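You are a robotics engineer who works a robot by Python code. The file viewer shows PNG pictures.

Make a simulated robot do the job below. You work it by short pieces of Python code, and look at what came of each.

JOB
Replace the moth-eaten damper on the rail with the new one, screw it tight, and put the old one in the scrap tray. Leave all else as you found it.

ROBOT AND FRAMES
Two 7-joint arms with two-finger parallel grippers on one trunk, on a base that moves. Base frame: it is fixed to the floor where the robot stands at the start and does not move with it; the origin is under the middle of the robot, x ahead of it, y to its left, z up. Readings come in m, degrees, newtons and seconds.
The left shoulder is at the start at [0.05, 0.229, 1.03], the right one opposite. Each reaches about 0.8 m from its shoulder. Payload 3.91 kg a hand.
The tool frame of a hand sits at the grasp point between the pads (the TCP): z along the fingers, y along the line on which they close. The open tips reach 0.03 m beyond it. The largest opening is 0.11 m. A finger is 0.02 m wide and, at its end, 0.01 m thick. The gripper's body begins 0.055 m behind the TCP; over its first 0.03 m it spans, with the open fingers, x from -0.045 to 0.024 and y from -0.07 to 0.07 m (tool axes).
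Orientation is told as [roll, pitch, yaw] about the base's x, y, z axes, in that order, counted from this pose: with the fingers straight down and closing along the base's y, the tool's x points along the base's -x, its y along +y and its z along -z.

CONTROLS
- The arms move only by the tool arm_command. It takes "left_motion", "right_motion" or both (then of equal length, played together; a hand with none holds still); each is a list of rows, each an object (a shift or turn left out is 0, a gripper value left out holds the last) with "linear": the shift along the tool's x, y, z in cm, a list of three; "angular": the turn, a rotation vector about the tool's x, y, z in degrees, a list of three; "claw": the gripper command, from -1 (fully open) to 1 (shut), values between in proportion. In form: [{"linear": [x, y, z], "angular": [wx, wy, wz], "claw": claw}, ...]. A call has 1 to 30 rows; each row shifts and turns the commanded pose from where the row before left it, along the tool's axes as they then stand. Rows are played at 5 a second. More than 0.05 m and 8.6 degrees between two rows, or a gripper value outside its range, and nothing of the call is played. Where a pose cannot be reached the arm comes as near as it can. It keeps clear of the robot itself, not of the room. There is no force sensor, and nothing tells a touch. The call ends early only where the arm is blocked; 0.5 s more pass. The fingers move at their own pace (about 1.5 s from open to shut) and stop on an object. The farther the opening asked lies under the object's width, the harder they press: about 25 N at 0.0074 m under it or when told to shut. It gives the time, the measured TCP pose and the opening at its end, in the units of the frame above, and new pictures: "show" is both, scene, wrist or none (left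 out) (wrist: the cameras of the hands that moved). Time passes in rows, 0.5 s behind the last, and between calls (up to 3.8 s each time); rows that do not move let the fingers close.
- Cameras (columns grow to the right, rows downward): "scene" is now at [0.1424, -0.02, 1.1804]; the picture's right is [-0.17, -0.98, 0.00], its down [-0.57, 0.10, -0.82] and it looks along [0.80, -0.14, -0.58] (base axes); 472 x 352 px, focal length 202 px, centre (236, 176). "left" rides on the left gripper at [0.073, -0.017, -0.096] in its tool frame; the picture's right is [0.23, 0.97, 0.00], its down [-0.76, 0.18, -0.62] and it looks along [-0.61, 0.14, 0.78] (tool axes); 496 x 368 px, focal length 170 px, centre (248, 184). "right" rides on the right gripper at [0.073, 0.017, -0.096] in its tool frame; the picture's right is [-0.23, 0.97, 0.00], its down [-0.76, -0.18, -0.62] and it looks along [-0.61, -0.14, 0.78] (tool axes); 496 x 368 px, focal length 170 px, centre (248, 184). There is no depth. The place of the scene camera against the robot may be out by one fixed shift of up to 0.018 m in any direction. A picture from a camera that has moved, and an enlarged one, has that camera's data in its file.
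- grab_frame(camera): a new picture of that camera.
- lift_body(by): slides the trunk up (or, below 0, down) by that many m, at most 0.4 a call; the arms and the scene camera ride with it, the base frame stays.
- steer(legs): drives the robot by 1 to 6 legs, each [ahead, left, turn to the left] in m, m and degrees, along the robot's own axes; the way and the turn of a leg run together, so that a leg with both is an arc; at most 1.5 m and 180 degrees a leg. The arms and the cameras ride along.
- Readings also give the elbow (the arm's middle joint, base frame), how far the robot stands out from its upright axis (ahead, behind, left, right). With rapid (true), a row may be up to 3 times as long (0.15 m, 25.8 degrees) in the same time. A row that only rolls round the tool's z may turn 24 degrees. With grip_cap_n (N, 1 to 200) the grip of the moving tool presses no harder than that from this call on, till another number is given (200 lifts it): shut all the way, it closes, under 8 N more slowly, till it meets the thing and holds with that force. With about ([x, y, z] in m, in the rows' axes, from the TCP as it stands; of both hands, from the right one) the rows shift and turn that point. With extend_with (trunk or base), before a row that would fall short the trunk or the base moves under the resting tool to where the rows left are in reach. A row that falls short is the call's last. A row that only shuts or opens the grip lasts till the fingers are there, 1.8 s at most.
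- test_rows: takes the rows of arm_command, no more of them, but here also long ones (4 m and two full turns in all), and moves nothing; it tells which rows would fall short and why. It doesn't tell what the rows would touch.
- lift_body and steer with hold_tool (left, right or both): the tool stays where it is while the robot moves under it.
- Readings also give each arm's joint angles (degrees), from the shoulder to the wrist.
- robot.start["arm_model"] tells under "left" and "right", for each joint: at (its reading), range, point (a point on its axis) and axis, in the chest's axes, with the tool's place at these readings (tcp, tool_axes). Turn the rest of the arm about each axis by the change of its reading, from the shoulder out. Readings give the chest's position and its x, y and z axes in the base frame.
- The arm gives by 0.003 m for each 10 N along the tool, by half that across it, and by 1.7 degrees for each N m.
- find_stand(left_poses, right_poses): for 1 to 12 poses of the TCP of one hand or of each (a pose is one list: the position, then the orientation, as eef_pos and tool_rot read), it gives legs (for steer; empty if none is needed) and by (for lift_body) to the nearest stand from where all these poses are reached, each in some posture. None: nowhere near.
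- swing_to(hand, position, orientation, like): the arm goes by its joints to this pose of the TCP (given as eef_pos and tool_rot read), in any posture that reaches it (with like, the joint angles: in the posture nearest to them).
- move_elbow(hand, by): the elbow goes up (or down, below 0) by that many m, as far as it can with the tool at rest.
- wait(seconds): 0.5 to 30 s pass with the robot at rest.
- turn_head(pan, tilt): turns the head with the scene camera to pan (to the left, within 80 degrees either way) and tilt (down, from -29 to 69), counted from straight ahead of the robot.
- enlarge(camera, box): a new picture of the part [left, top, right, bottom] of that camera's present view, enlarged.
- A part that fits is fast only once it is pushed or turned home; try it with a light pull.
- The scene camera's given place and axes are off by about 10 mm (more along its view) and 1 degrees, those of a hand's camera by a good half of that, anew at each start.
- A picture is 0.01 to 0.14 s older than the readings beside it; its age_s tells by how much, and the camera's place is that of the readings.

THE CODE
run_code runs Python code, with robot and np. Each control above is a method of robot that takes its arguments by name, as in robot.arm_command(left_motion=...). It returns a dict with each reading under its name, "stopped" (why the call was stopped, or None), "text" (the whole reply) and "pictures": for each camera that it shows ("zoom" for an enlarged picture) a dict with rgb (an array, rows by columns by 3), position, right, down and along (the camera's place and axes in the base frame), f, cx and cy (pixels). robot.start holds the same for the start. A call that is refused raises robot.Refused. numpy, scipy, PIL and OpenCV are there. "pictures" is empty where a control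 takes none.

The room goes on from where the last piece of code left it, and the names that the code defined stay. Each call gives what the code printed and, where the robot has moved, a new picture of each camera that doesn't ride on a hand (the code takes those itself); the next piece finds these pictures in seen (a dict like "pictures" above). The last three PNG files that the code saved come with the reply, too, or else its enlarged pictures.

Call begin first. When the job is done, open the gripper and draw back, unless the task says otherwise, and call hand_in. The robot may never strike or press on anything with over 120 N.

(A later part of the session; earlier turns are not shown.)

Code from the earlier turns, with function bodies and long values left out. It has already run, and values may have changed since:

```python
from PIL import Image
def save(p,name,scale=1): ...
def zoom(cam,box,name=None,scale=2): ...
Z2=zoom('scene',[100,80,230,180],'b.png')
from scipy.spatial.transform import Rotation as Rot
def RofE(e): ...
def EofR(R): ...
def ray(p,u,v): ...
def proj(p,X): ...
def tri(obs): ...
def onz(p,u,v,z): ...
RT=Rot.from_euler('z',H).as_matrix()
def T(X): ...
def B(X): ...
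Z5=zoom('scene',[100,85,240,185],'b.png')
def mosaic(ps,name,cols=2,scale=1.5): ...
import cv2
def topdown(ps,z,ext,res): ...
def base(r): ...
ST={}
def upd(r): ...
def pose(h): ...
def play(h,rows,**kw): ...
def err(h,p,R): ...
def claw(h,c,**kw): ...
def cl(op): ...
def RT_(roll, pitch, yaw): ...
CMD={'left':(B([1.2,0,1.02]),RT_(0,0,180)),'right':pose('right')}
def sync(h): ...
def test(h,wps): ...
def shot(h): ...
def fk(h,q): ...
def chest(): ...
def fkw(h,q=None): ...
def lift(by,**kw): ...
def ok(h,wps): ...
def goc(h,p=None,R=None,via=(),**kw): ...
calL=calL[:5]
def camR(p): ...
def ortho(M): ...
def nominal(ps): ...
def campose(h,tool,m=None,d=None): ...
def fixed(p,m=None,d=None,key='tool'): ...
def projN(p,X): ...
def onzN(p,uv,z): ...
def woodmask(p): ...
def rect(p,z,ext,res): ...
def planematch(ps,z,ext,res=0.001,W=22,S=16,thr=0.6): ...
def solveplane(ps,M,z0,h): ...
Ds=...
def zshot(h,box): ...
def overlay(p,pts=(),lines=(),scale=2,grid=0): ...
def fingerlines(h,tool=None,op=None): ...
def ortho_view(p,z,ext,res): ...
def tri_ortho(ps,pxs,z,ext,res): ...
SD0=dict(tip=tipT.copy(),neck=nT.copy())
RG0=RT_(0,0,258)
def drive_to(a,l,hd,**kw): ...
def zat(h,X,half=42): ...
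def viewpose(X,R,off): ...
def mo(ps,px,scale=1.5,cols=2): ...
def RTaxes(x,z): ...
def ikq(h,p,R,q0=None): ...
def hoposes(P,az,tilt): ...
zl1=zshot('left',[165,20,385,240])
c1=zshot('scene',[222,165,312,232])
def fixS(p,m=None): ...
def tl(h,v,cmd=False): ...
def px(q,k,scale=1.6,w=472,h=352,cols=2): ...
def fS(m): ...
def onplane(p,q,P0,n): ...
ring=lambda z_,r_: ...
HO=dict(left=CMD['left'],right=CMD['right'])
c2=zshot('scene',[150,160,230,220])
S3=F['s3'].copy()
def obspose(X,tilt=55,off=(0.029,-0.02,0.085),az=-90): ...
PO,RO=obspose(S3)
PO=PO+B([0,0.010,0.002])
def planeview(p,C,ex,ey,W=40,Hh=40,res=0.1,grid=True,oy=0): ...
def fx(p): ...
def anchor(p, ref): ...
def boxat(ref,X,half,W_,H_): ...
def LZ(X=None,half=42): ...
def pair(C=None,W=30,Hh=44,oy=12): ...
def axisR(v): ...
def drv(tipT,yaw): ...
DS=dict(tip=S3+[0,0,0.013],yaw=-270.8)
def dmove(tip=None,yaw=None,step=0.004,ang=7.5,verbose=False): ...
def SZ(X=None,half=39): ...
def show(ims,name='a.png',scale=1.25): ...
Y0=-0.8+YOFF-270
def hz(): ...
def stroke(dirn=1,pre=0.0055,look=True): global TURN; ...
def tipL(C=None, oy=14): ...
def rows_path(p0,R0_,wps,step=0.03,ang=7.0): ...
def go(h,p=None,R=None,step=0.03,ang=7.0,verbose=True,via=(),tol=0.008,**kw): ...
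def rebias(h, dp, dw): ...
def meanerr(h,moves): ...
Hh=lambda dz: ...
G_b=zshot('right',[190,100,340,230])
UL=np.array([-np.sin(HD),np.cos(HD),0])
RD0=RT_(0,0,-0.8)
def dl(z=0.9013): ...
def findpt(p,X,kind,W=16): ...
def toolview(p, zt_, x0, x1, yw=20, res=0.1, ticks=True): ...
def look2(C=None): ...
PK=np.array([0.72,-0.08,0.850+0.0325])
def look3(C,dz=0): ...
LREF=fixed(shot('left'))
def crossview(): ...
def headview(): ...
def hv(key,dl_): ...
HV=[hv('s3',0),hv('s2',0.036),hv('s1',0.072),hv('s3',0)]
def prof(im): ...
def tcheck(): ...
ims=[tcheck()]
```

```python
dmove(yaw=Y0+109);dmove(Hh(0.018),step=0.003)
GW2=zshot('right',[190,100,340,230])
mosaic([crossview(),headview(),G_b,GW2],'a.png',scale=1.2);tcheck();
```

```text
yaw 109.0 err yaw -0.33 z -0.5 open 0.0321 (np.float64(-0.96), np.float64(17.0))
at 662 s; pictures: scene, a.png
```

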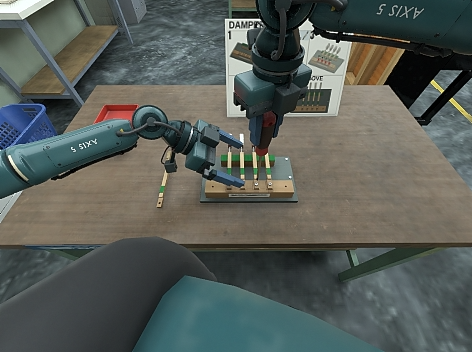

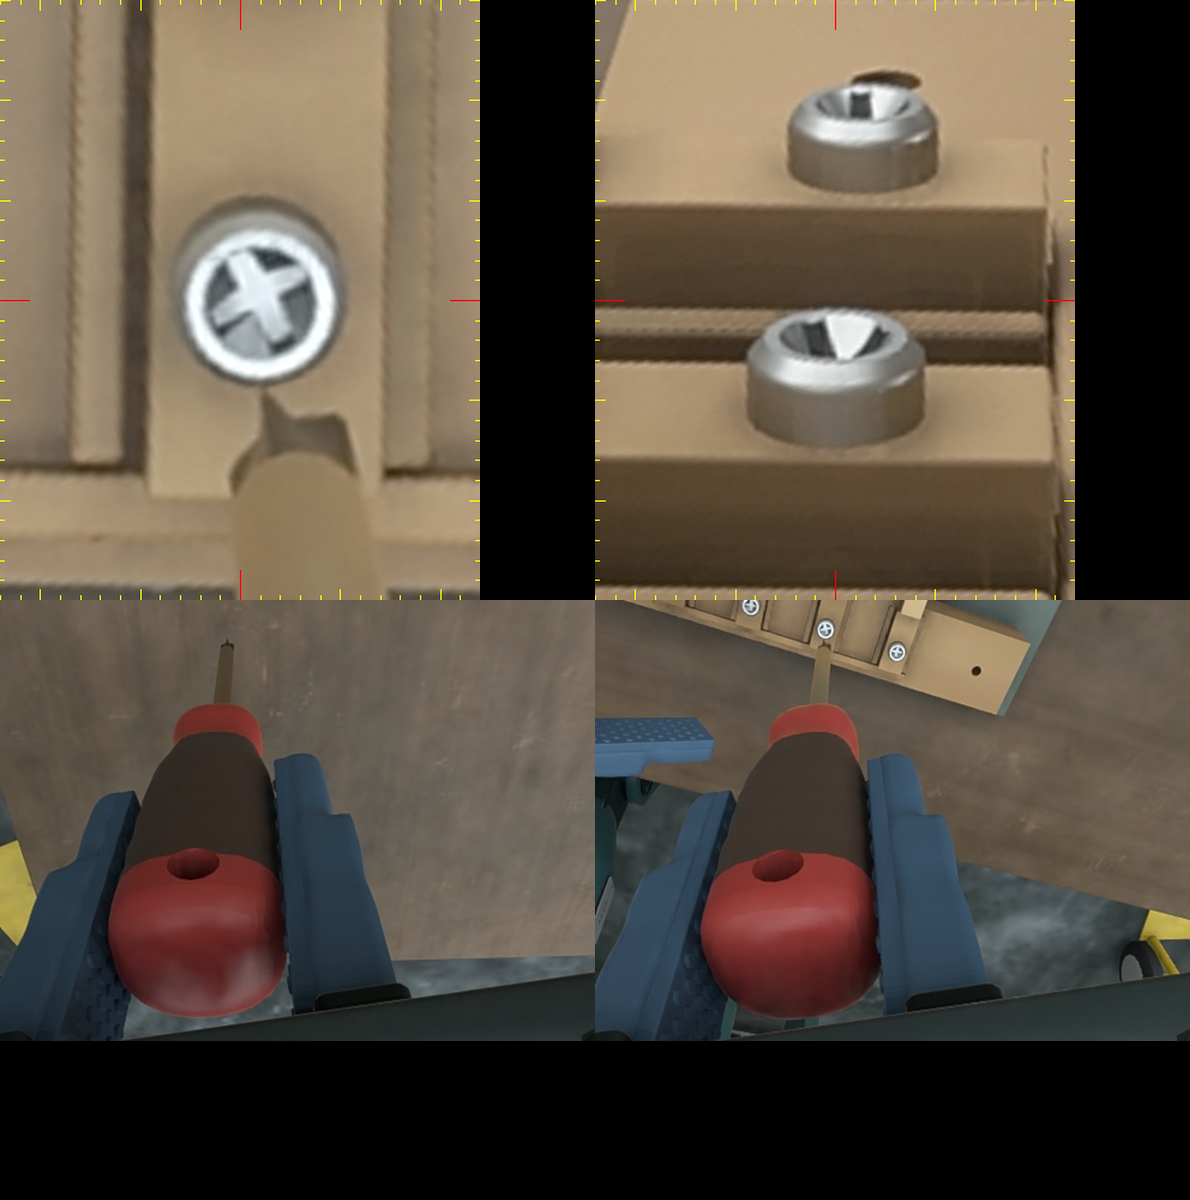

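```python
dmove(Hh(0.07),step=0.01)
dmove([0.62,-0.56,1.03],Y0+180,step=0.03,verbose=True)
goc('left',PO+B([0,0.04,0.07]),RO)
goc('left',B([0.70,-0.18,1.05]),RT_(0,0,270))
goc('left',B([0.72,-0.1,1.03]),RD0,via=[(B([0.70,-0.15,1.05]),RT_(0,0,135))],ang=8)
st=fixS(zshot('scene',[65,90,155,165]));sr=SZ(S3+[0.07,0.015,0],55)
mosaic([planeview(st,[0.93,0.14,0.878],[0,-1,0],[1,0,0],220,280,0.4,grid=False),overlay(sr,scale=1.8)],'a.png',scale=1)
for q in ((80,146),(116,146),(137,104),(106,104)): print(T(onz(fixS(shot('scene')),*q,0.878)))
```

```text
right at T [ 0.6196 -0.5601  1.2027] err mm [0.4 0.6 2.3] deg [0.2 0.1 0.1] q [99.5, 68.1, -73.3, 117.0, -74.4, 110.5, -48.0]
left at T [ 0.703  -0.2347  1.0497] err mm [-0.2 -2.2  0.4] deg [-0.3 -0.3  0.2] q [60.8, 41.1, -69.1, 102.6, -75.8, 51.5, 135.4]
left at T [ 0.7023 -0.181   1.0505] err mm [-2.3  1.  -0.5] deg [-0.3 -0.  -0.1] q [86.1, 27.9, -87.5, 99.5, -93.5, 91.5, 161.6]
left at T [ 0.722  -0.0991  1.0315] err mm [-2.  -0.9 -1.5] deg [-0.4  0.1  0.2] q [87.4, 39.4, -91.8, 99.9, -92.9, 87.1, -120.2]
[0.8384 0.1929 0.878 ]
[0.8369 0.0822 0.878 ]
[1.0469 0.0724 0.878 ]
[1.0483 0.186  0.878 ]
at 677 s; pictures: scene, a.png
```

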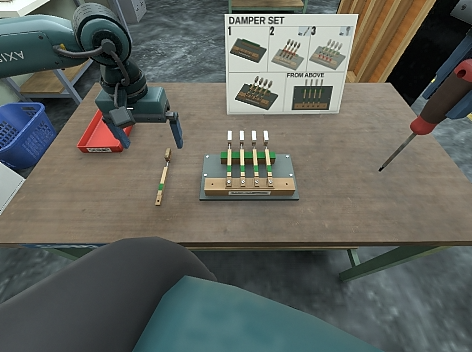

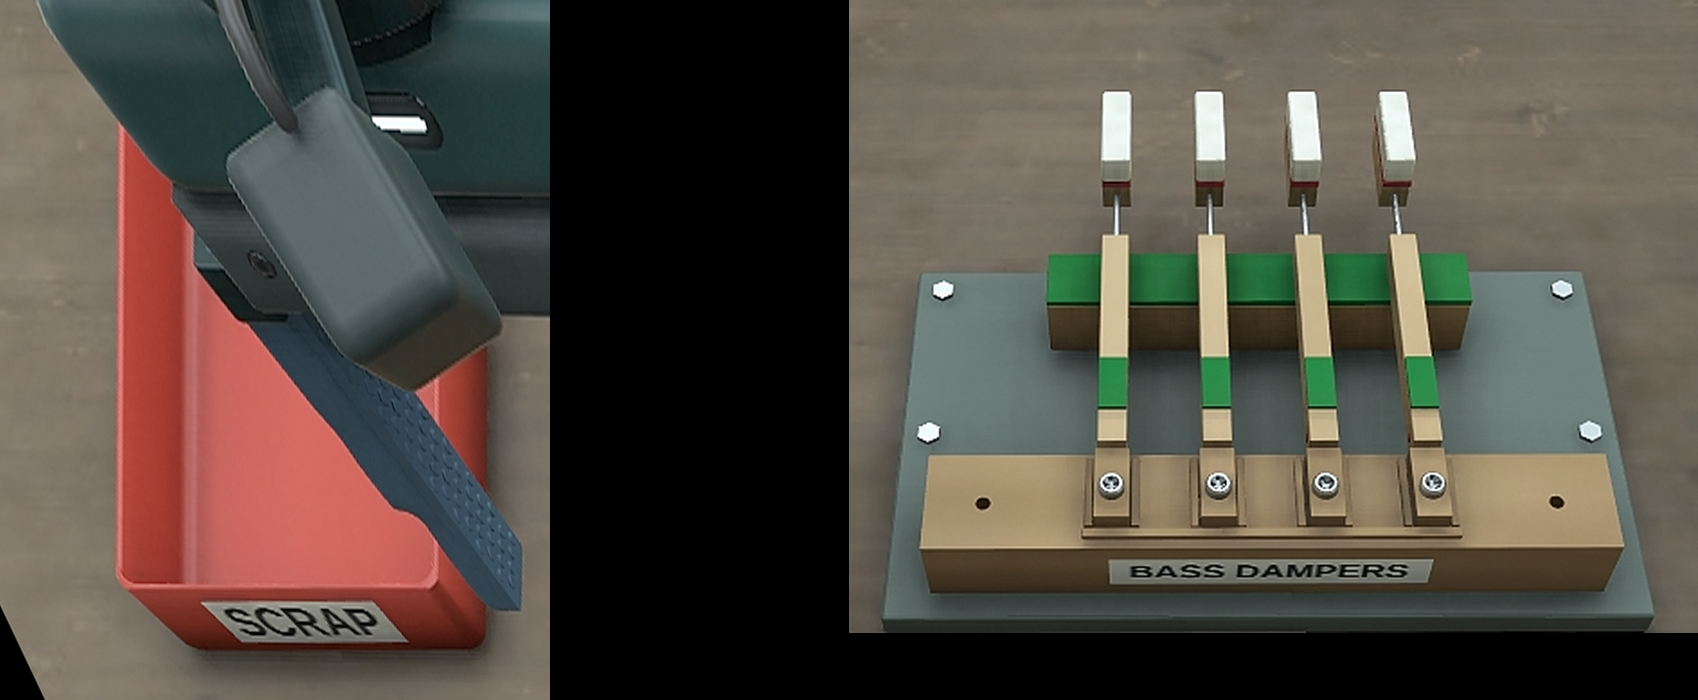

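```python
(a0,l0),h0=base(ST)
drive_to(a0+0.025,l0+0.14,h0)
lift(-0.05)
print(ST['right_opening'],T(pose('right')[0]),T(pose('left')[0]))
claw('left',cl(0.03))
TRG=np.array([0.927,0.138,PK[2]+0.003])
print(test('left',[(B(PK+[0,0,0.06]),RD0),(B(PK),RD0),(B(PK+[0,0,0.07]),RD0),(B(TRG+[0,0,0.07]),RD0),(B(TRG),RD0)]))
goc('left',B([0.88,0.138,0.99]),RD0)
tv=shot('left')
goc('left',B(PK+[0,0,0.09]),RD0)
goc('left',B(PK+[0,0,0.03]),RD0,step=0.015)
w=zshot('left',[190,15,340,215])
mosaic([toolview(w,(T(pose('left')[0])[2]-0.861)*1000,-30,85,20,0.15),planeview(fixed(tv),[0.93,0.14,0.88],[0,-1,0],[1,0,0],220,280,0.4,grid=False)],'a.png',scale=1)
```

```text
None (array([ 0.2792, -0.1191]), -0.09999999999999787)
None [0.3021, 0.0098, 1.2019] [-0.42, 0.083]
0.0321 [ 0.6445 -0.4187  1.1532] [0.7454 0.0389 0.9809]
left opening 0.0299
left hand would fall short: row 5 (row 5: joint 7 at its end (1 is at the shoulder); short by 0.012 m and 0.0 degrees; another posture of the arm reaches the last pose; with extend_with the robot looks for a place from which the rows are in reach)
left at T [0.8801 0.1392 0.9886] err mm [-0.1 -1.2  1.4] deg [-0.  -0.2 -0.1] q [87.5, 31.5, -89.8, 58.0, -91.3, 88.1, -154.2]
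left at T [ 0.7198 -0.079   0.9732] err mm [ 0.2 -1.  -0.7] deg [-0.3 -0.  -0.1] q [86.4, 21.4, -92.1, 96.4, -93.8, 87.3, -105.4]
left at T [ 0.7205 -0.0777  0.9134] err mm [-0.5 -2.3 -0.9] deg [-0.2 -0.1 -0.1] q [80.8, 20.8, -95.9, 94.2, -99.4, 81.9, -106.1]
at 689 s; pictures: scene, a.png
```

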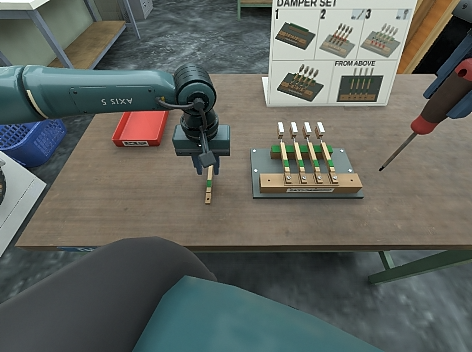

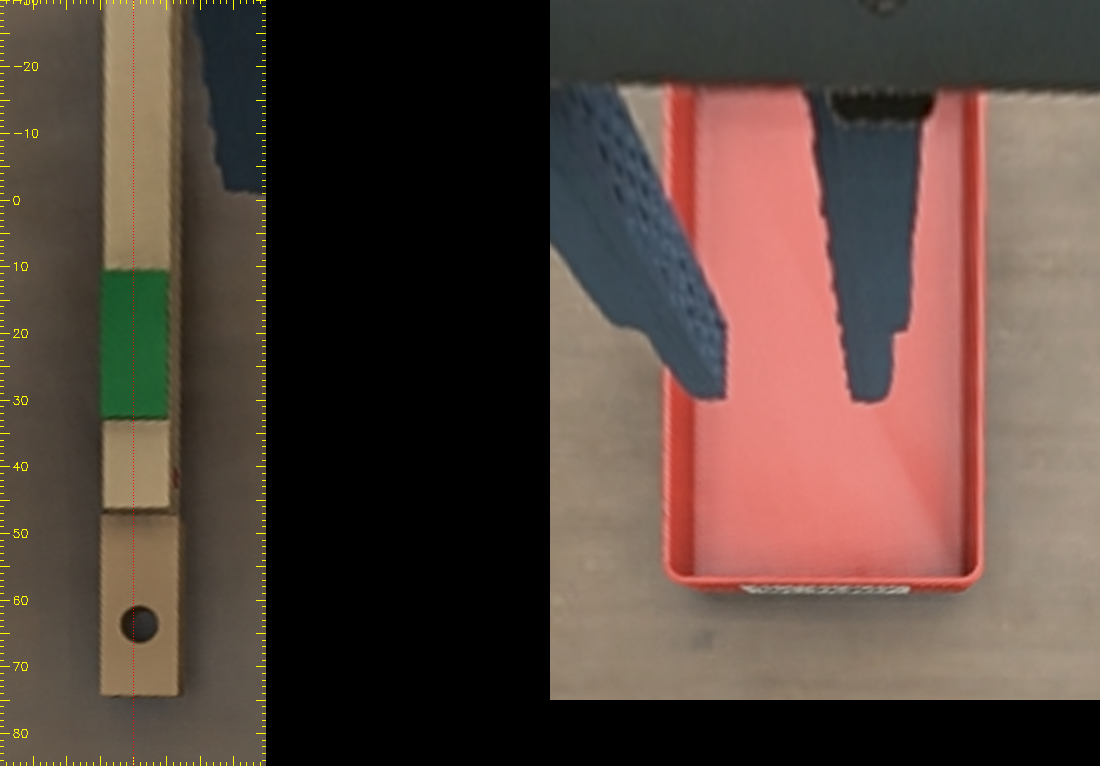

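```python
for q in ((222,159),(436,157),(42,324),(317,322)): print(T(onz(fixS(Z5),q[0]/2,q[1]/2,0.88)))
for q in ((236,171),(456,158),(132,331),(419,309)): print(T(onz(fixS(Z2),q[0]/2,q[1]/2,0.88)))
RTR=RT_(0,0,12);TRG=np.array([0.927,0.138,PK[2]+0.002])
print(test('left',[(B(TRG+[0,0,0.07]),RTR),(B(TRG),RTR)]))
PK2=PK+[0.0015,-0.0005,-0.0005]
goc('left',B(PK2),RD0,step=0.006)
claw('left',1,grip_cap_n=16)
goc('left',B(PK2+[0,0,0.07]),RD0,step=0.012)
goc('left',B(TRG+[0,0,0.06]),RTR,step=0.02)
print(ST['left_opening'])
a=fixed(shot('left'));c=fixS(zshot('scene',[90,80,200,162]))
p,R=pose('left');dm=[[p+R@np.array(v) for v in[(0.0756,0.006,0.0325+.06),(-0.105,0.006,0.0325+.06),(-0.105,-0.006,0.0325+.06),(0.0756,-0.006,0.0325+.06),(0.0756,0.006,0.0325+.06)]]]
mosaic([overlay(a,lines=dm,scale=1.5),overlay(c,lines=dm,scale=1.5)],'a.png',scale=1)
```

```text
[1.0561 0.2002 0.88  ]
[1.0568 0.0756 0.88  ]
[0.8375 0.1998 0.88  ]
[0.8369 0.0738 0.88  ]
[1.0518 0.1974 0.88  ]
[1.0502 0.0752 0.88  ]
[0.833  0.2002 0.88  ]
[0.8324 0.0742 0.88  ]
every row is in reach
left at T [ 0.7208 -0.0792  0.8825] err mm [ 0.7 -1.3 -0.5] deg [-0.2 -0.1 -0.1] q [78.0, 20.0, -97.7, 91.8, -102.0, 79.0, -106.9]
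left opening 0.0095
left at T [ 0.7196 -0.0793  0.9527] err mm [ 1.9 -1.2 -0.7] deg [-0.2 -0.1 -0.1] q [84.4, 21.3, -93.1, 95.7, -95.8, 85.6, -105.8]
left at T [0.928  0.1393 0.9454] err mm [-1.  -1.3 -0.9] deg [0.  0.  0.1] q [83.9, 15.7, -89.9, 26.1, -91.2, 84.1, -157.5]
0.0093
at 697 s; pictures: scene, a.png
```

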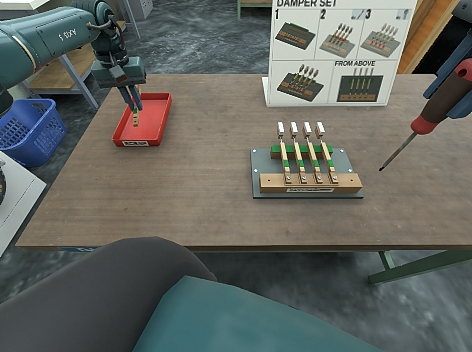

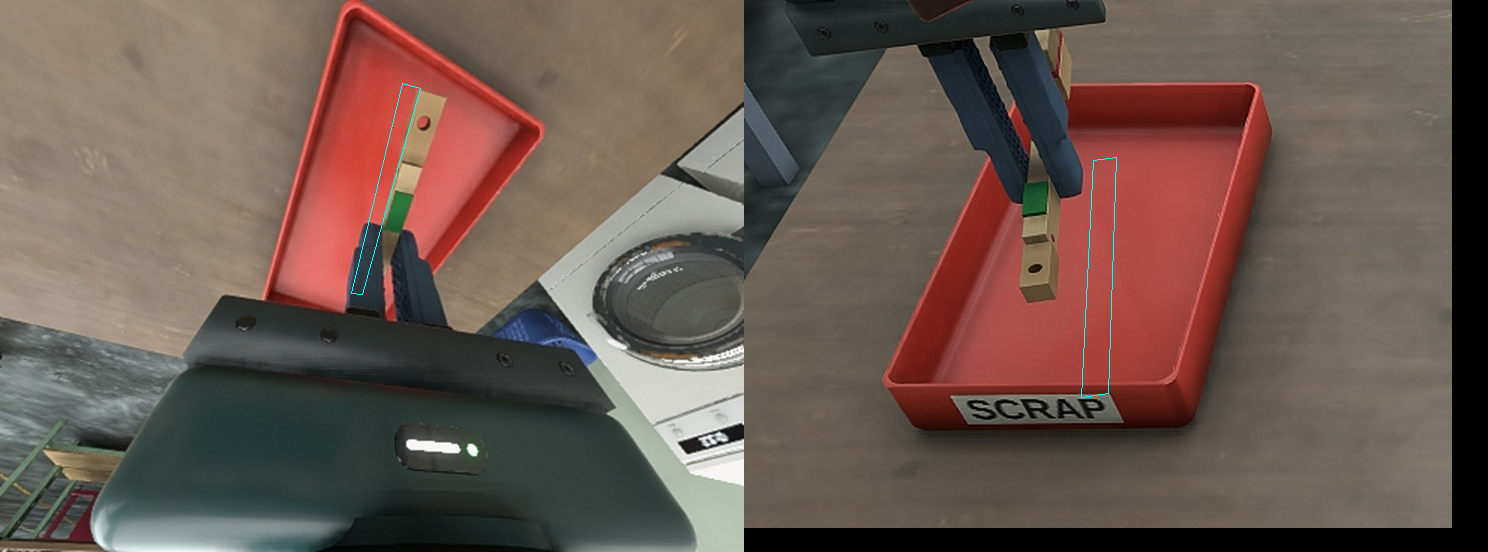

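```python
TRG=np.array([0.929,0.138,0.8845])
goc('left',B(TRG+[0,0,0.012]),RTR,step=0.008)
c0=fixS(zshot('scene',[100,90,190,157]))
goc('left',B(TRG),RTR,step=0.002)
c1=fixS(zshot('scene',[100,90,190,157]))
claw('left',cl(0.03))
goc('left',B(TRG+[0,0,0.08]),RTR,step=0.01)
goc('left',B([0.70,0.1,1.05]),RT_(0,0,60))
c2=fixS(zshot('scene',[100,85,190,152]))
mosaic([c0,c1,c2,shot('left')],'a.png',scale=1.4)
```

```text
left at T [0.9285 0.1391 0.8971] err mm [ 0.5 -1.1 -0.6] deg [0.  0.  0.1] q [79.4, 8.7, -89.6, 12.0, -91.0, 79.4, -164.6]
NOT OK: left hand would fall short: row 1 (row 1: the arm is stretched; short by 0.012 m and 0.0 degrees; the last pose is in reach with the trunk moved by -0.05 m; with extend_with the robot looks for a place from which the rows are in reach)
Traceback (most recent call last):
  File "code89", line 4, in <module>
    goc('left',B(TRG),RTR,step=0.002)
    ~~~^^^^^^^^^^^^^^^^^^^^^^^^^^^^^^
  File "code16", line 24, in goc
    if not ok(h,list(via)+[(p,R)]): raise RuntimeError('unreachable')
                                    ^^^^^^^^^^^^^^^^^^^^^^^^^^^^^^^^^
RuntimeError: unreachable
at 699 s; pictures: scene, 1262_zoom.png
```

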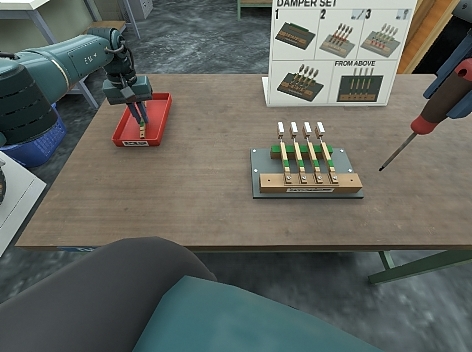

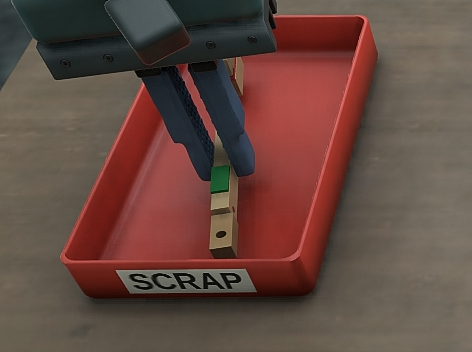

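```python
goc('left',B(TRG+[0,0,0.05]),RTR,step=0.01)
lift(-0.035)
print(T(pose('left')[0]),T(pose('right')[0]))
goc('left',B(TRG+[0,0,0.008]),RTR,step=0.004)
c0=fixS(zshot('scene',[95,85,185,152]))
goc('left',B(TRG),RTR,step=0.0015)
c1=fixS(zshot('scene',[95,85,185,152]))
claw('left',cl(0.03))
goc('left',B(TRG+[0,0,0.08]),RTR,step=0.01)
goc('left',B([0.66,0.1,1.0]),RT_(0,0,40))
c2=fixS(zshot('scene',[95,80,195,155]))
mosaic([c0,c1,c2,shot('left')],'a.png',scale=1.4)
```

```text
left at T [0.929  0.1393 0.935 ] err mm [-0.  -1.3 -0.5] deg [-0.1 -0.1  0.1] q [83.0, 14.6, -89.9, 23.9, -91.3, 83.1, -158.5]
None [0.3018, 0.0107, 1.1678] [-0.385, 0.118]
[0.9288 0.1395 0.8995] [ 0.6451 -0.4194  1.1194]
left at T [0.9283 0.1392 0.8921] err mm [ 0.7 -1.2  0.4] deg [-0.1 -0.1  0.1] q [81.9, 13.7, -89.7, 22.4, -91.5, 82.1, -159.2]
left at T [0.9305 0.1384 0.8858] err mm [-1.5 -0.4 -1.3] deg [-0.1 -0.1  0.1] q [81.3, 12.4, -89.7, 19.6, -91.5, 81.5, -160.6]
left opening 0.0301
left at T [0.9294 0.1381 0.9654] err mm [-0.4 -0.1 -0.9] deg [-0.2 -0.1  0.1] q [88.6, 17.0, -89.2, 29.0, -91.0, 89.1, -155.9]
left at T [0.6611 0.0968 1.0032] err mm [-1.1  3.2 -3.2] deg [-0.2 -0.  -0.4] q [90.4, 57.2, -86.0, 121.7, -87.8, 93.6, -75.1]
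at 709 s; pictures: scene, a.png
```

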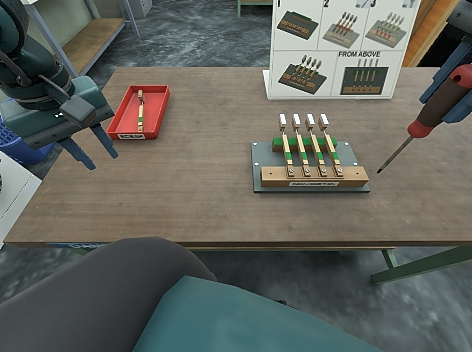

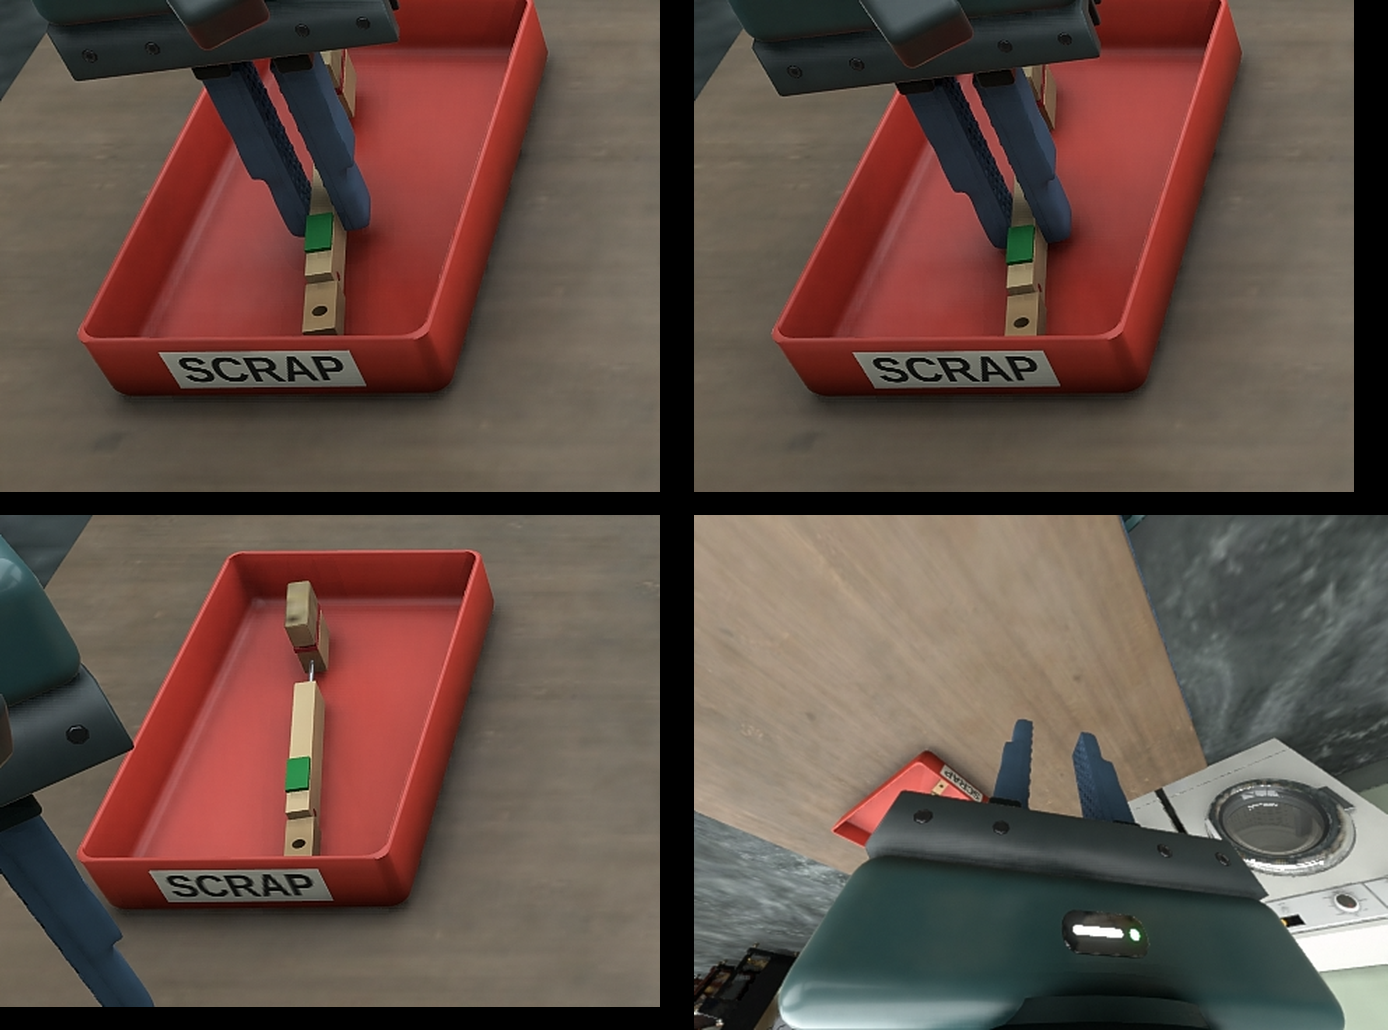

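```python
lift(0.085)
claw('left',cl(0.06),grip_cap_n=200)
goc('right',B([0.66,-0.33,1.205]),CMD['right'][1])
def gshot(): return zshot('right',[190,100,340,230])
GG=[gshot()]
def leg(a,l,hd):
    r=drive_to(a,l,hd);GG.append(gshot());print('  opening',ST['right_opening'],ST['stands out'])
    assert not r['stopped'] and ST['right_opening']>0.030
leg(0.08,-0.12,0)
leg(0.08,0.33,0)
leg(0.08,0.79,0)
upd(robot.turn_head(pan=0,tilt=40))
mosaic(GG,'a.png',cols=4,scale=0.9)
```

```text
None [0.3016, 0.011, 1.2544] [-0.477, 0.026]
left opening 0.0603
right at T [ 0.6592 -0.3279  1.2046] err mm [ 0.8 -2.1  0.4] deg [0. 0. 0.] q [103.4, 52.9, -79.3, 115.9, -72.8, 105.1, -34.1]
None (array([ 0.0865, -0.1194]), -0.3999999999999986)
  opening 0.0321 [0.439, 0.295, 0.539, 0.529]
None (array([0.0787, 0.3216]), -0.09999999999999787)
  opening 0.0321 [0.439, 0.295, 0.54, 0.528]
None (array([0.0743, 0.7811]), -0.09999999999999787)
  opening 0.0321 [0.439, 0.295, 0.54, 0.528]
at 725 s; pictures: scene, a.png
```

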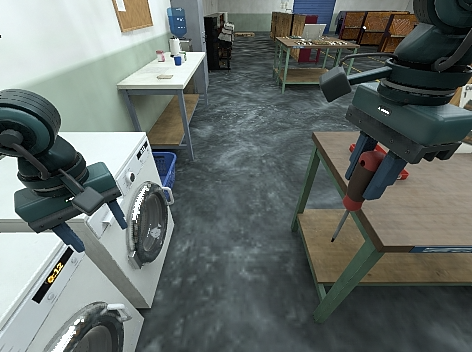

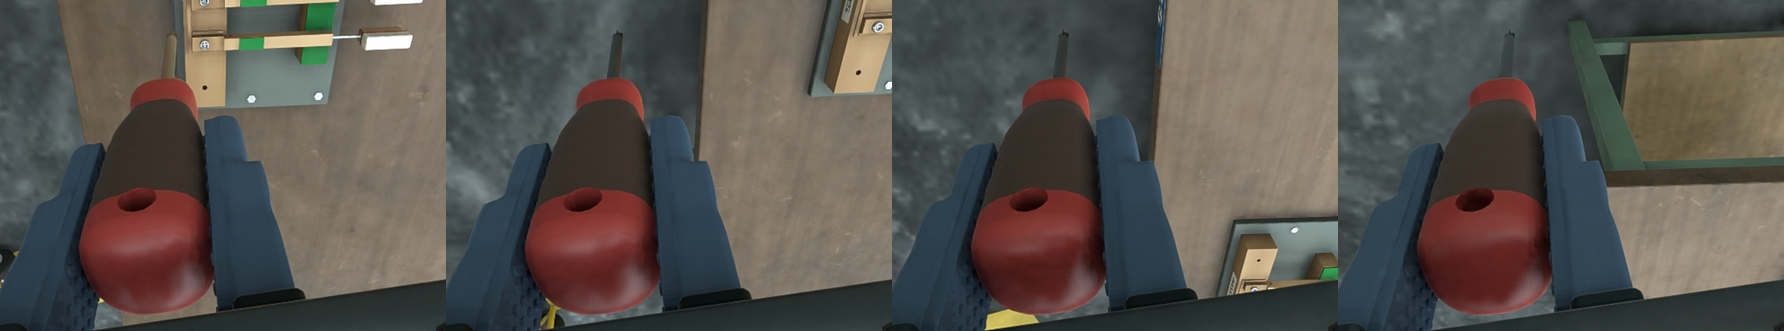

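```python
GG=GG[-1:]
leg(0.88,0.785,0)
leg(1.67,0.77,0)
leg(1.82,0.52,0)
r=upd(robot.steer(legs=[[0,0,-180]]));sync('left');sync('right');print(r['stopped'],base(r));GG.append(gshot())
leg(1.70,0.15,180)
upd(robot.turn_head(pan=10,tilt=48))
mosaic(GG,'a.png',cols=3,scale=0.9)
print(T(pose('left')[0]),T(pose('right')[0]))
```

```text
None (array([0.8906, 0.7822]), -0.8999999999999986)
  opening 0.0321 [0.44, 0.295, 0.539, 0.529]
None (array([1.6609, 0.766 ]), -0.5)
  opening 0.0321 [0.439, 0.295, 0.539, 0.529]
None (array([1.8235, 0.5252]), 0.0)
  opening 0.0321 [0.439, 0.295, 0.539, 0.529]
None (array([1.8251, 0.5229]), -178.5)
None (array([1.6978, 0.1502]), -180.0)
  opening 0.0321 [0.439, 0.295, 0.538, 0.53]
[ 1.315  -0.0674  1.088 ] [1.3147 0.3593 1.2042]
at 750 s; pictures: scene, a.png
```

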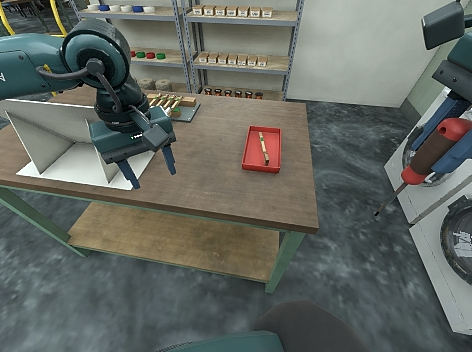

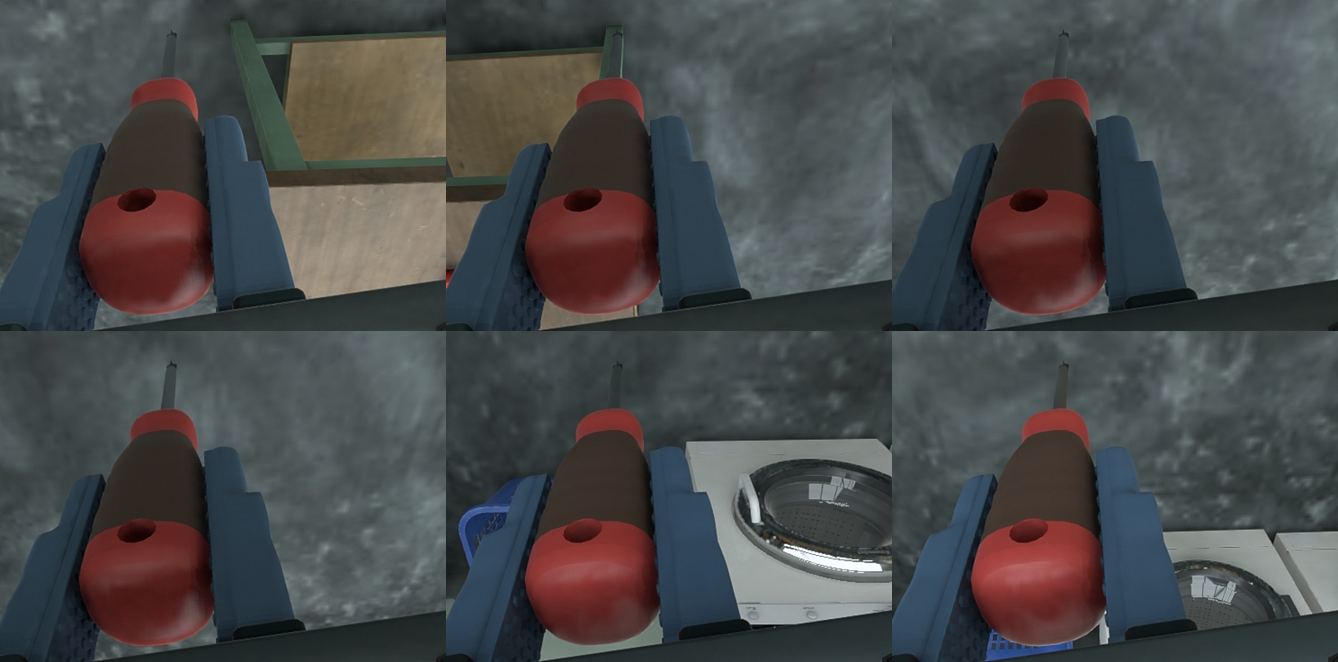

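```python
Rz180=Rot.from_euler('z',180,degrees=True).as_matrix()
PH2=np.array([1.185,0.09,1.03]);RLv2,RLh2,_,_=hoposes(PH2,90,90)
(lp,lR),(rp,rR)=HO['left'],HO['right']
relp=lR.T@(rp-lp);relR=lR.T@rR
PR2=B(PH2)+RLh2@relp;RR2=RLh2@relR
print(T(PR2),EofR(RT.T@RR2))
print(test('left',[(B([1.24,-0.02,1.06]),RT_(0,0,330)),(B([1.22,-0.01,1.05]),RLv2),(B(PH2-[0,0.075,0]),RLh2),(B(PH2),RLh2)]))
print(test('right',[(PR2+[0,0,0.05],RR2),(PR2,RR2)]))
goc('left',B([1.22,-0.01,1.05]),RLv2,via=[(B([1.24,-0.02,1.06]),RT_(0,0,330))],ang=8)
goc('left',B(PH2-[-0.01,0.07,0]),RLh2,ang=6)
print(T(ST['left_elbow']))
goc('right',PR2+[0,0,0.05],RR2,step=0.02)
goc('right',PR2,RR2,step=0.015)
```

```text
[1.1848 0.1092 1.0767] [ 0.  -3.6 90. ]
every row is in reach
every row is in reach
left at T [ 1.2196 -0.0093  1.0508] err mm [ 0.4 -0.7 -0.8] deg [-0.   0.3  0.2] q [85.4, 38.4, -87.4, 97.2, -93.4, 90.5, 148.5]
left at T [1.1944 0.02   1.0303] err mm [ 0.6  0.  -0.3] deg [-0.1  0.2  0.1] q [41.5, 40.0, -51.4, 72.3, -31.1, 68.3, 81.6]
[ 1.4749 -0.2667  1.0829]
right at T [1.1858 0.1075 1.1275] err mm [-1.1  1.7 -0.8] deg [-0.  -0.1 -0. ] q [96.4, -0.7, -88.8, 62.3, -86.6, 97.2, -26.7]
right at T [1.1852 0.1065 1.0766] err mm [-0.5  2.7  0.1] deg [-0.  -0.1 -0. ] q [91.8, -0.5, -91.6, 63.3, -89.4, 92.6, -26.1]
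at 766 s; pictures: scene
```

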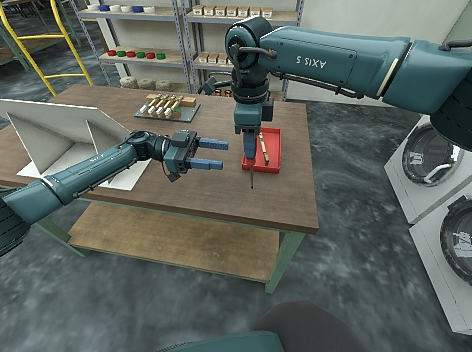

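```python
goc('left',B(PH2-[0,0.05,0]),RLh2,step=0.01)
goc('left',B(PH2),RLh2,step=0.008)
w=zshot('left',[165,20,385,240]);c2=zat('scene',B(PH2+[0,0.02,-0.02]),50)
ax_=[[tl('left',(0.1316,0,0.0265)),tl('left',(0.028,0,0.0195)),tl('left',(-0.076,0,0.013))]]
mosaic([overlay(fixed(w),[tl('left',(0.028,0,0.0185))],ax_,1.5),overlay(zl1,scale=1.5),overlay(fixS(c2),lines=ax_+fingerlines('left'),scale=1.5)],'a.png',scale=1)
```

```text
left at T [1.1842 0.0401 1.0304] err mm [ 0.8 -0.1 -0.4] deg [-0.1  0.2  0.2] q [43.1, 36.9, -52.4, 70.5, -32.2, 67.0, 82.0]
left at T [1.1851 0.0906 1.0288] err mm [-0.1 -0.6  1.2] deg [-0.1  0.2  0.2] q [43.8, 32.5, -54.5, 72.3, -34.3, 61.0, 83.4]
at 769 s; pictures: scene, a.png
```

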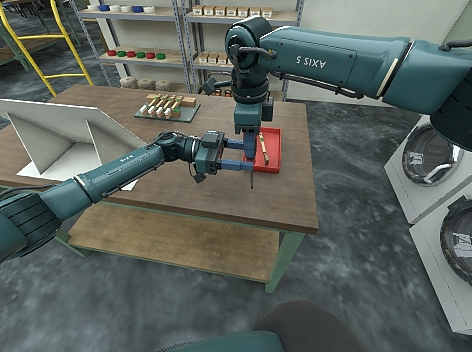

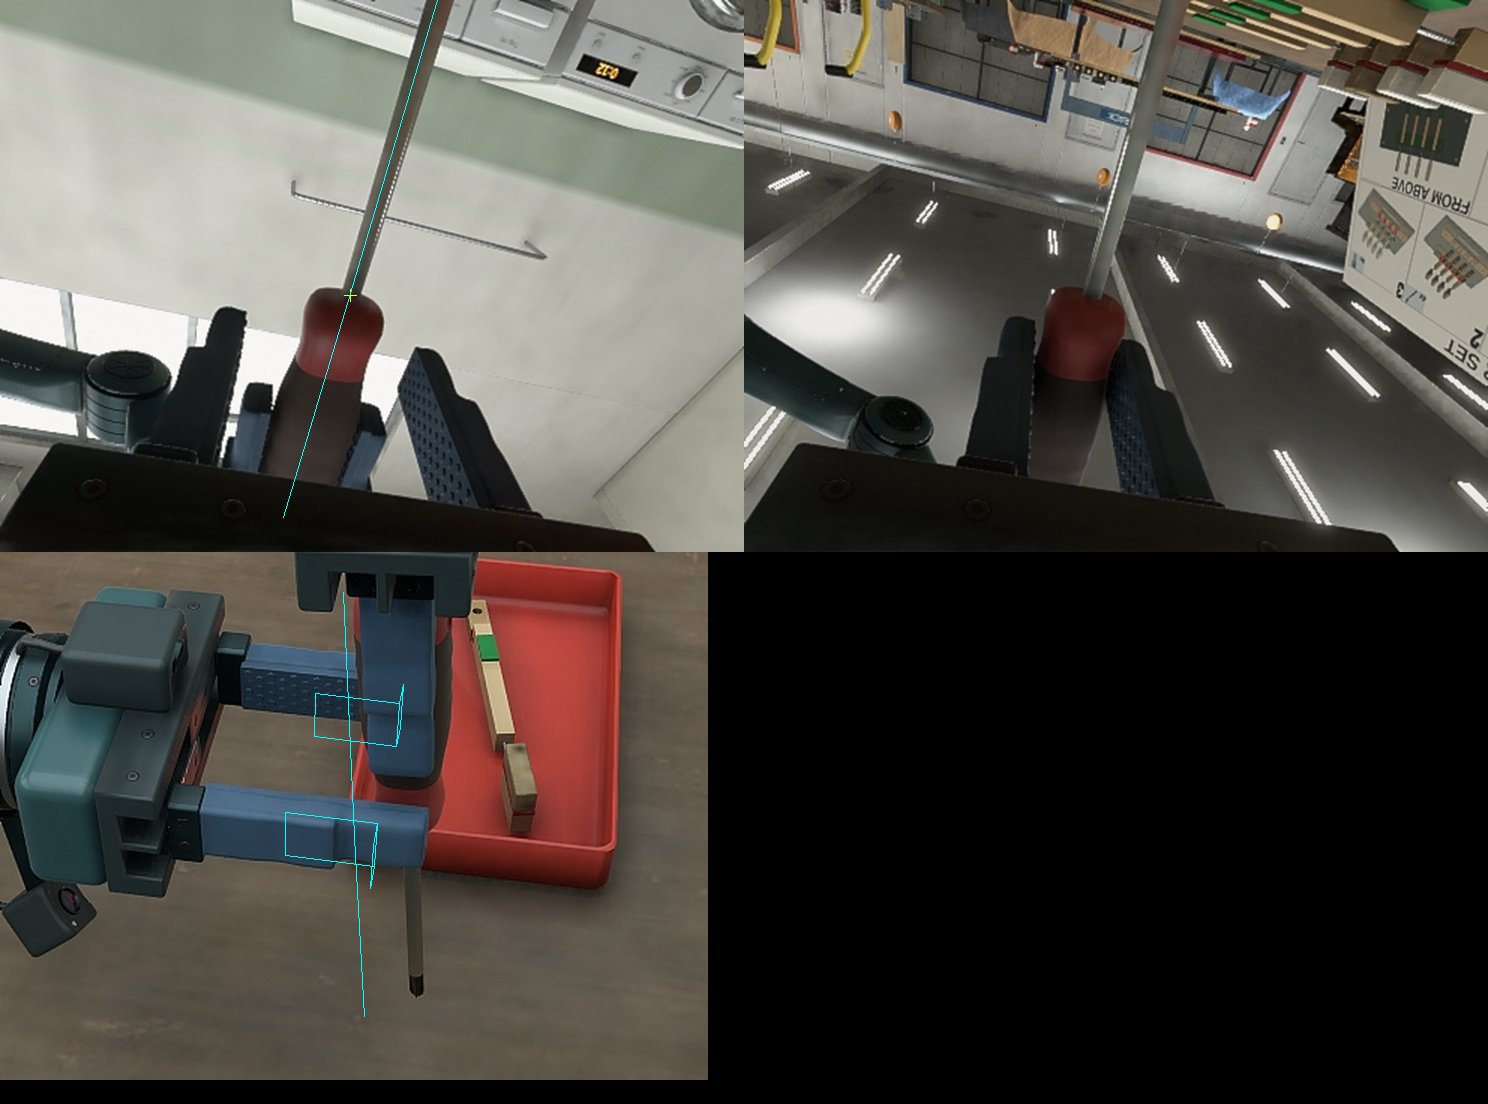

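```python
goc('left',B(PH2+[0,0.003,0]),RLh2,step=0.002)
claw('left',1,grip_cap_n=200)
w0=zshot('left',[165,20,385,240])
assert 0.026<ST['left_opening']<0.033
claw('right',cl(0.06))
goc('right',PR2-RR2[:,2]*0.075,RR2,step=0.015)
w1=zshot('left',[165,20,385,240]);c2=zat('scene',B(PH2+[0,0.02,-0.02]),50)
print(ST['left_opening'])
mosaic([w0,w1,zl1,c2],'a.png',scale=1.4)
```

```text
left at T [1.1861 0.0931 1.0296] err mm [-1.1 -0.1  0.4] deg [-0.1  0.3  0.2] q [43.7, 32.3, -54.7, 72.6, -34.4, 60.5, 83.4]
left opening 0.0284
right opening 0.0601
right at T [1.1867 0.1029 1.1521] err mm [-1.9  1.6 -0.6] deg [-0.1 -0.  -0. ] q [98.7, -2.2, -87.5, 60.1, -85.2, 99.5, -27.2]
0.0283
at 773 s; pictures: scene, a.png
```

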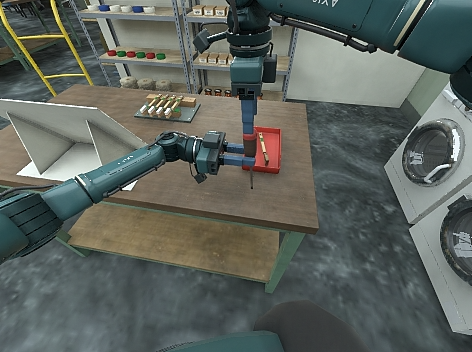

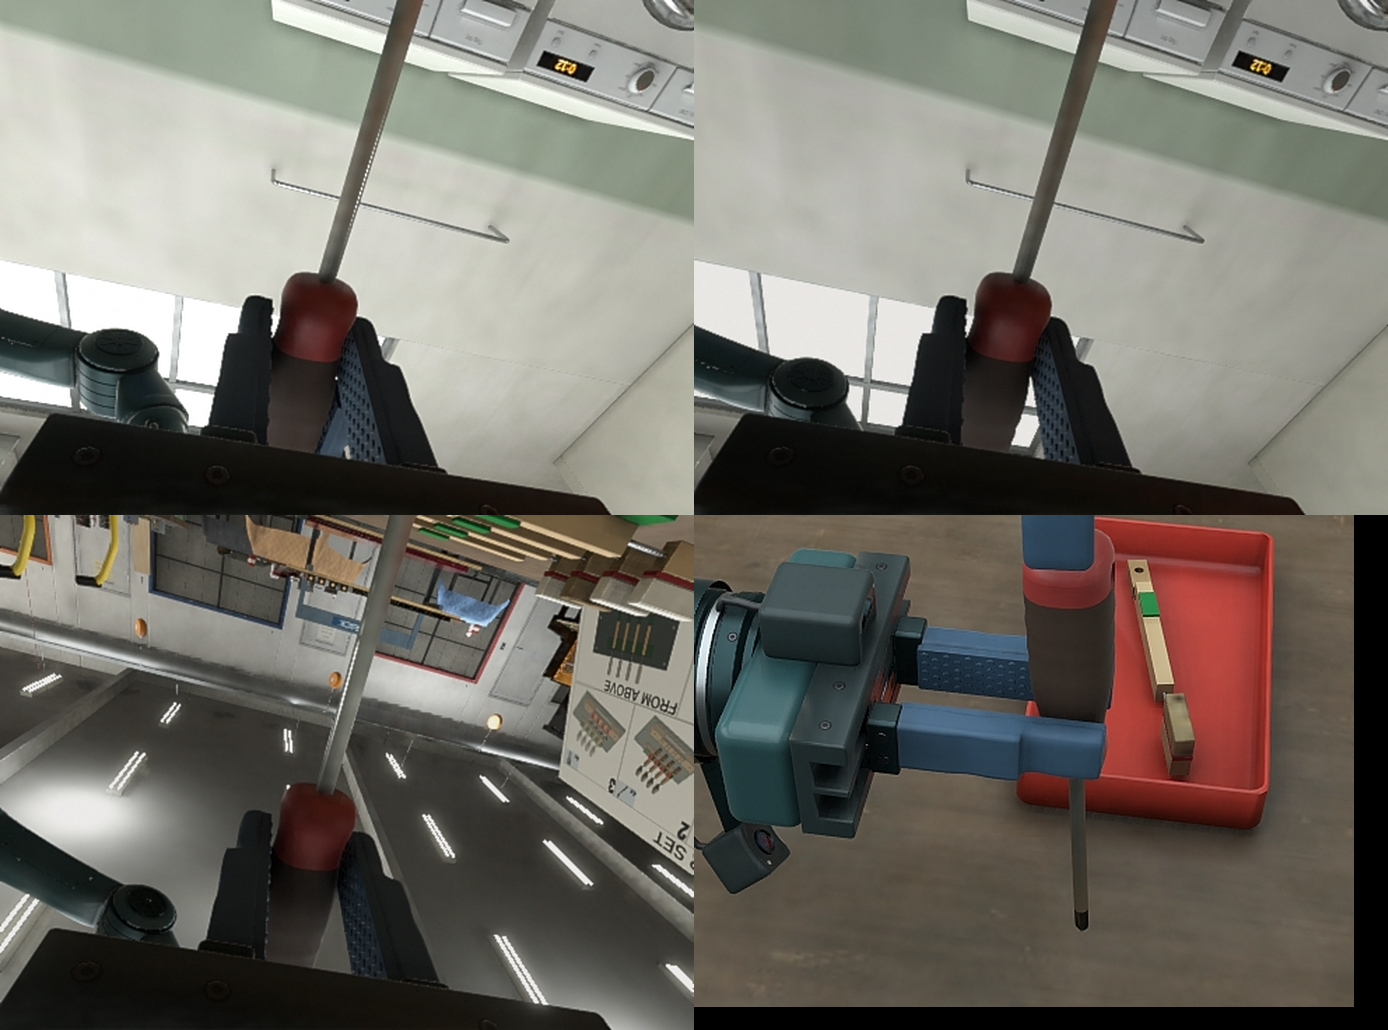

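```python
goc('right',PR2+[0,0,0.11],RR2,step=0.02)
goc('right',B([1.28,0.36,1.19]),RT_(0,0,130),step=0.04)
goc('left',B([1.16,0.02,1.0]),RLv2,ang=5,step=0.015)
goc('left',B([1.16,-0.03,0.95]),RG0,via=[(B([1.15,-0.02,0.96]),RT_(0,0,354))],ang=6,step=0.015)
u0=(SD0['neck']-SD0['tip']);u0[2]=0;u0/=np.linalg.norm(u0)
GP=SD0['neck']+u0*0.028;GP[2]=0.882
goc('left',B(GP+[0,0,0.02]),RG0,step=0.012)
print(ST['left_opening'])
a=fixed(shot('left'));E_=[1.08,1.28,-0.30,0.06]
mosaic([ortho_view(a,0.85,E_,0.0005),ortho_view(fixed(calL[10],None,Ds[10]),0.85,E_,0.0005),zshot('left',[165,20,385,240]),zat('scene',B(GP),60)],'a.png',scale=1)
```

```text
right at T [1.1861 0.1084 1.1881] err mm [-1.4  0.8 -1.4] deg [-0.   0.1  0.1] q [102.0, -2.2, -85.7, 58.3, -83.4, 102.6, -28.4]
right at T [1.2805 0.3575 1.1884] err mm [-0.5  2.5  1.6] deg [ 0.2  0.  -0.3] q [101.9, 50.4, -81.9, 109.7, -76.8, 103.3, -68.7]
left at T [1.1596 0.0206 0.9992] err mm [ 0.4 -0.6  0.8] deg [0.3 0.1 0.2] q [87.8, 25.9, -99.1, 77.0, -89.7, 79.9, 140.9]
left at T [ 1.1607 -0.0291  0.9497] err mm [-0.7 -0.9  0.3] deg [0.  0.  0.2] q [83.2, 31.4, -101.5, 76.9, -92.4, 74.1, -55.9]
left at T [ 1.175  -0.1252  0.9012] err mm [ 0.5 -0.8  0.8] deg [-0.1  0.1  0.1] q [78.2, 42.4, -102.7, 77.0, -94.3, 68.1, -65.8]
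0.0283
at 790 s; pictures: scene, a.png
```

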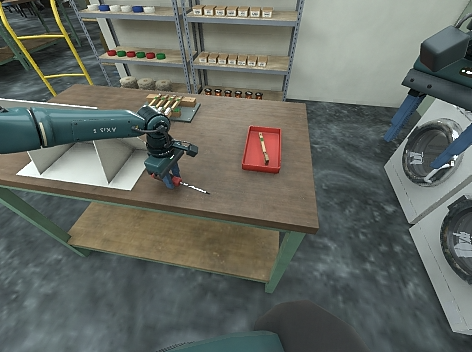

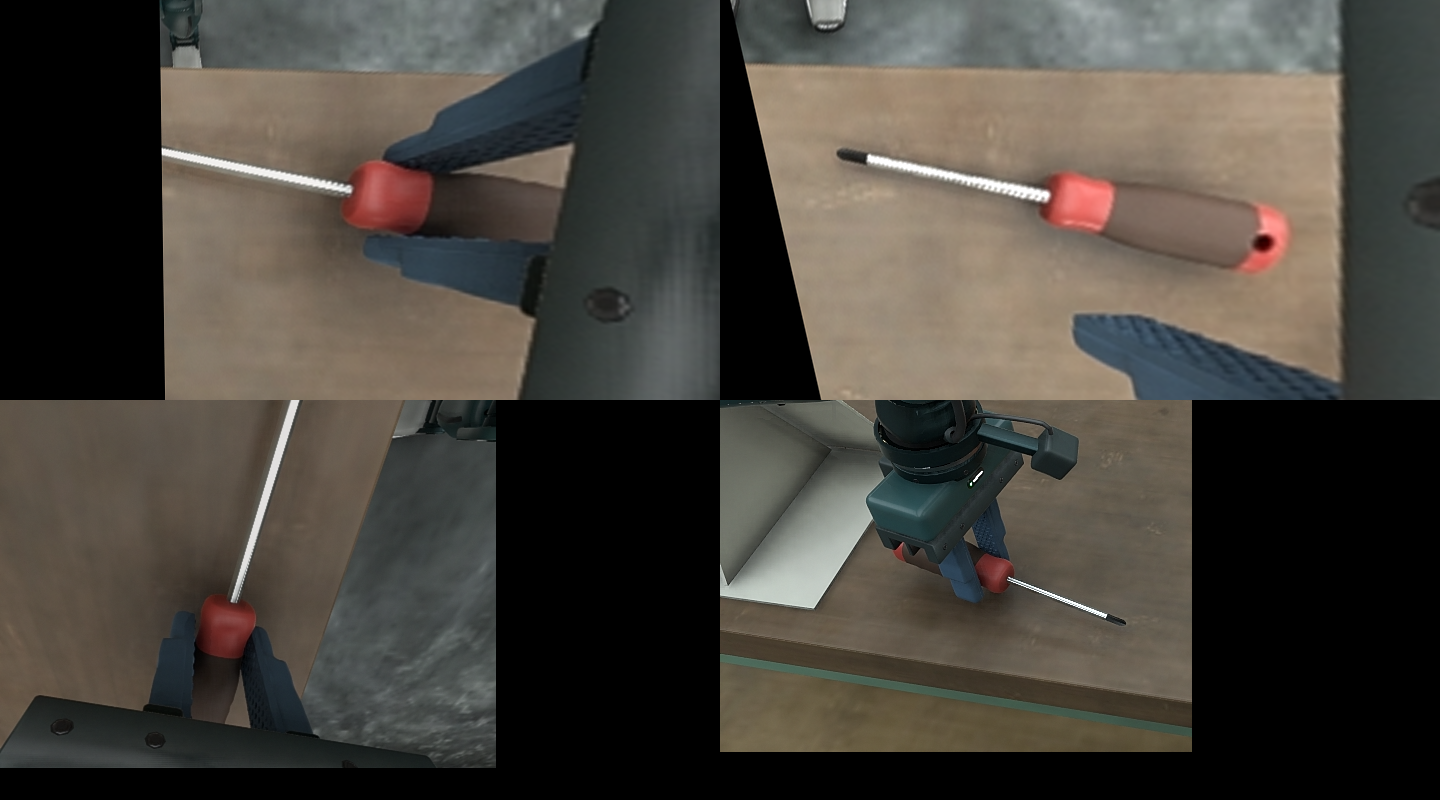

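```python
goc('left',B(GP+[0,0,0.004]),RG0,step=0.004)
goc('left',B(GP+[0,0,-0.0005]),RG0,step=0.001)
claw('left',cl(0.06))
upd(robot.wait(seconds=1))
goc('left',B(GP+[0,0,0.05]),RG0,step=0.01)
goc('left',B([1.2,-0.08,0.97]),RT_(0,0,270))
upd(robot.wait(seconds=2))
a=fixed(shot('left'))
mosaic([ortho_view(a,0.865,E_,0.0005),ortho_view(fixed(calL[10],None,Ds[10]),0.865,E_,0.0005)],'a.png',scale=1)
```

```text
left at T [ 1.1752 -0.1264  0.8844] err mm [0.2 0.4 1.6] deg [-0.   0.1  0.1] q [76.4, 41.4, -102.9, 75.1, -94.8, 66.3, -66.4]
left at T [ 1.1763 -0.1256  0.8807] err mm [-0.8 -0.5  0.8] deg [-0.2  0.1  0.1] q [75.9, 41.2, -102.9, 74.6, -94.8, 66.0, -66.7]
left opening 0.0602
left at T [ 1.1765 -0.125   0.932 ] err mm [-1.1 -1.   0. ] deg [0.  0.  0.1] q [82.5, 44.0, -103.4, 80.2, -92.3, 70.9, -65.0]
left at T [ 1.2001 -0.078   0.968 ] err mm [-0.1 -2.   2. ] deg [ 0.2 -0.2  0. ] q [86.2, 43.9, -102.2, 91.1, -93.4, 75.1, -42.2]
at 799 s; pictures: scene, a.png
```

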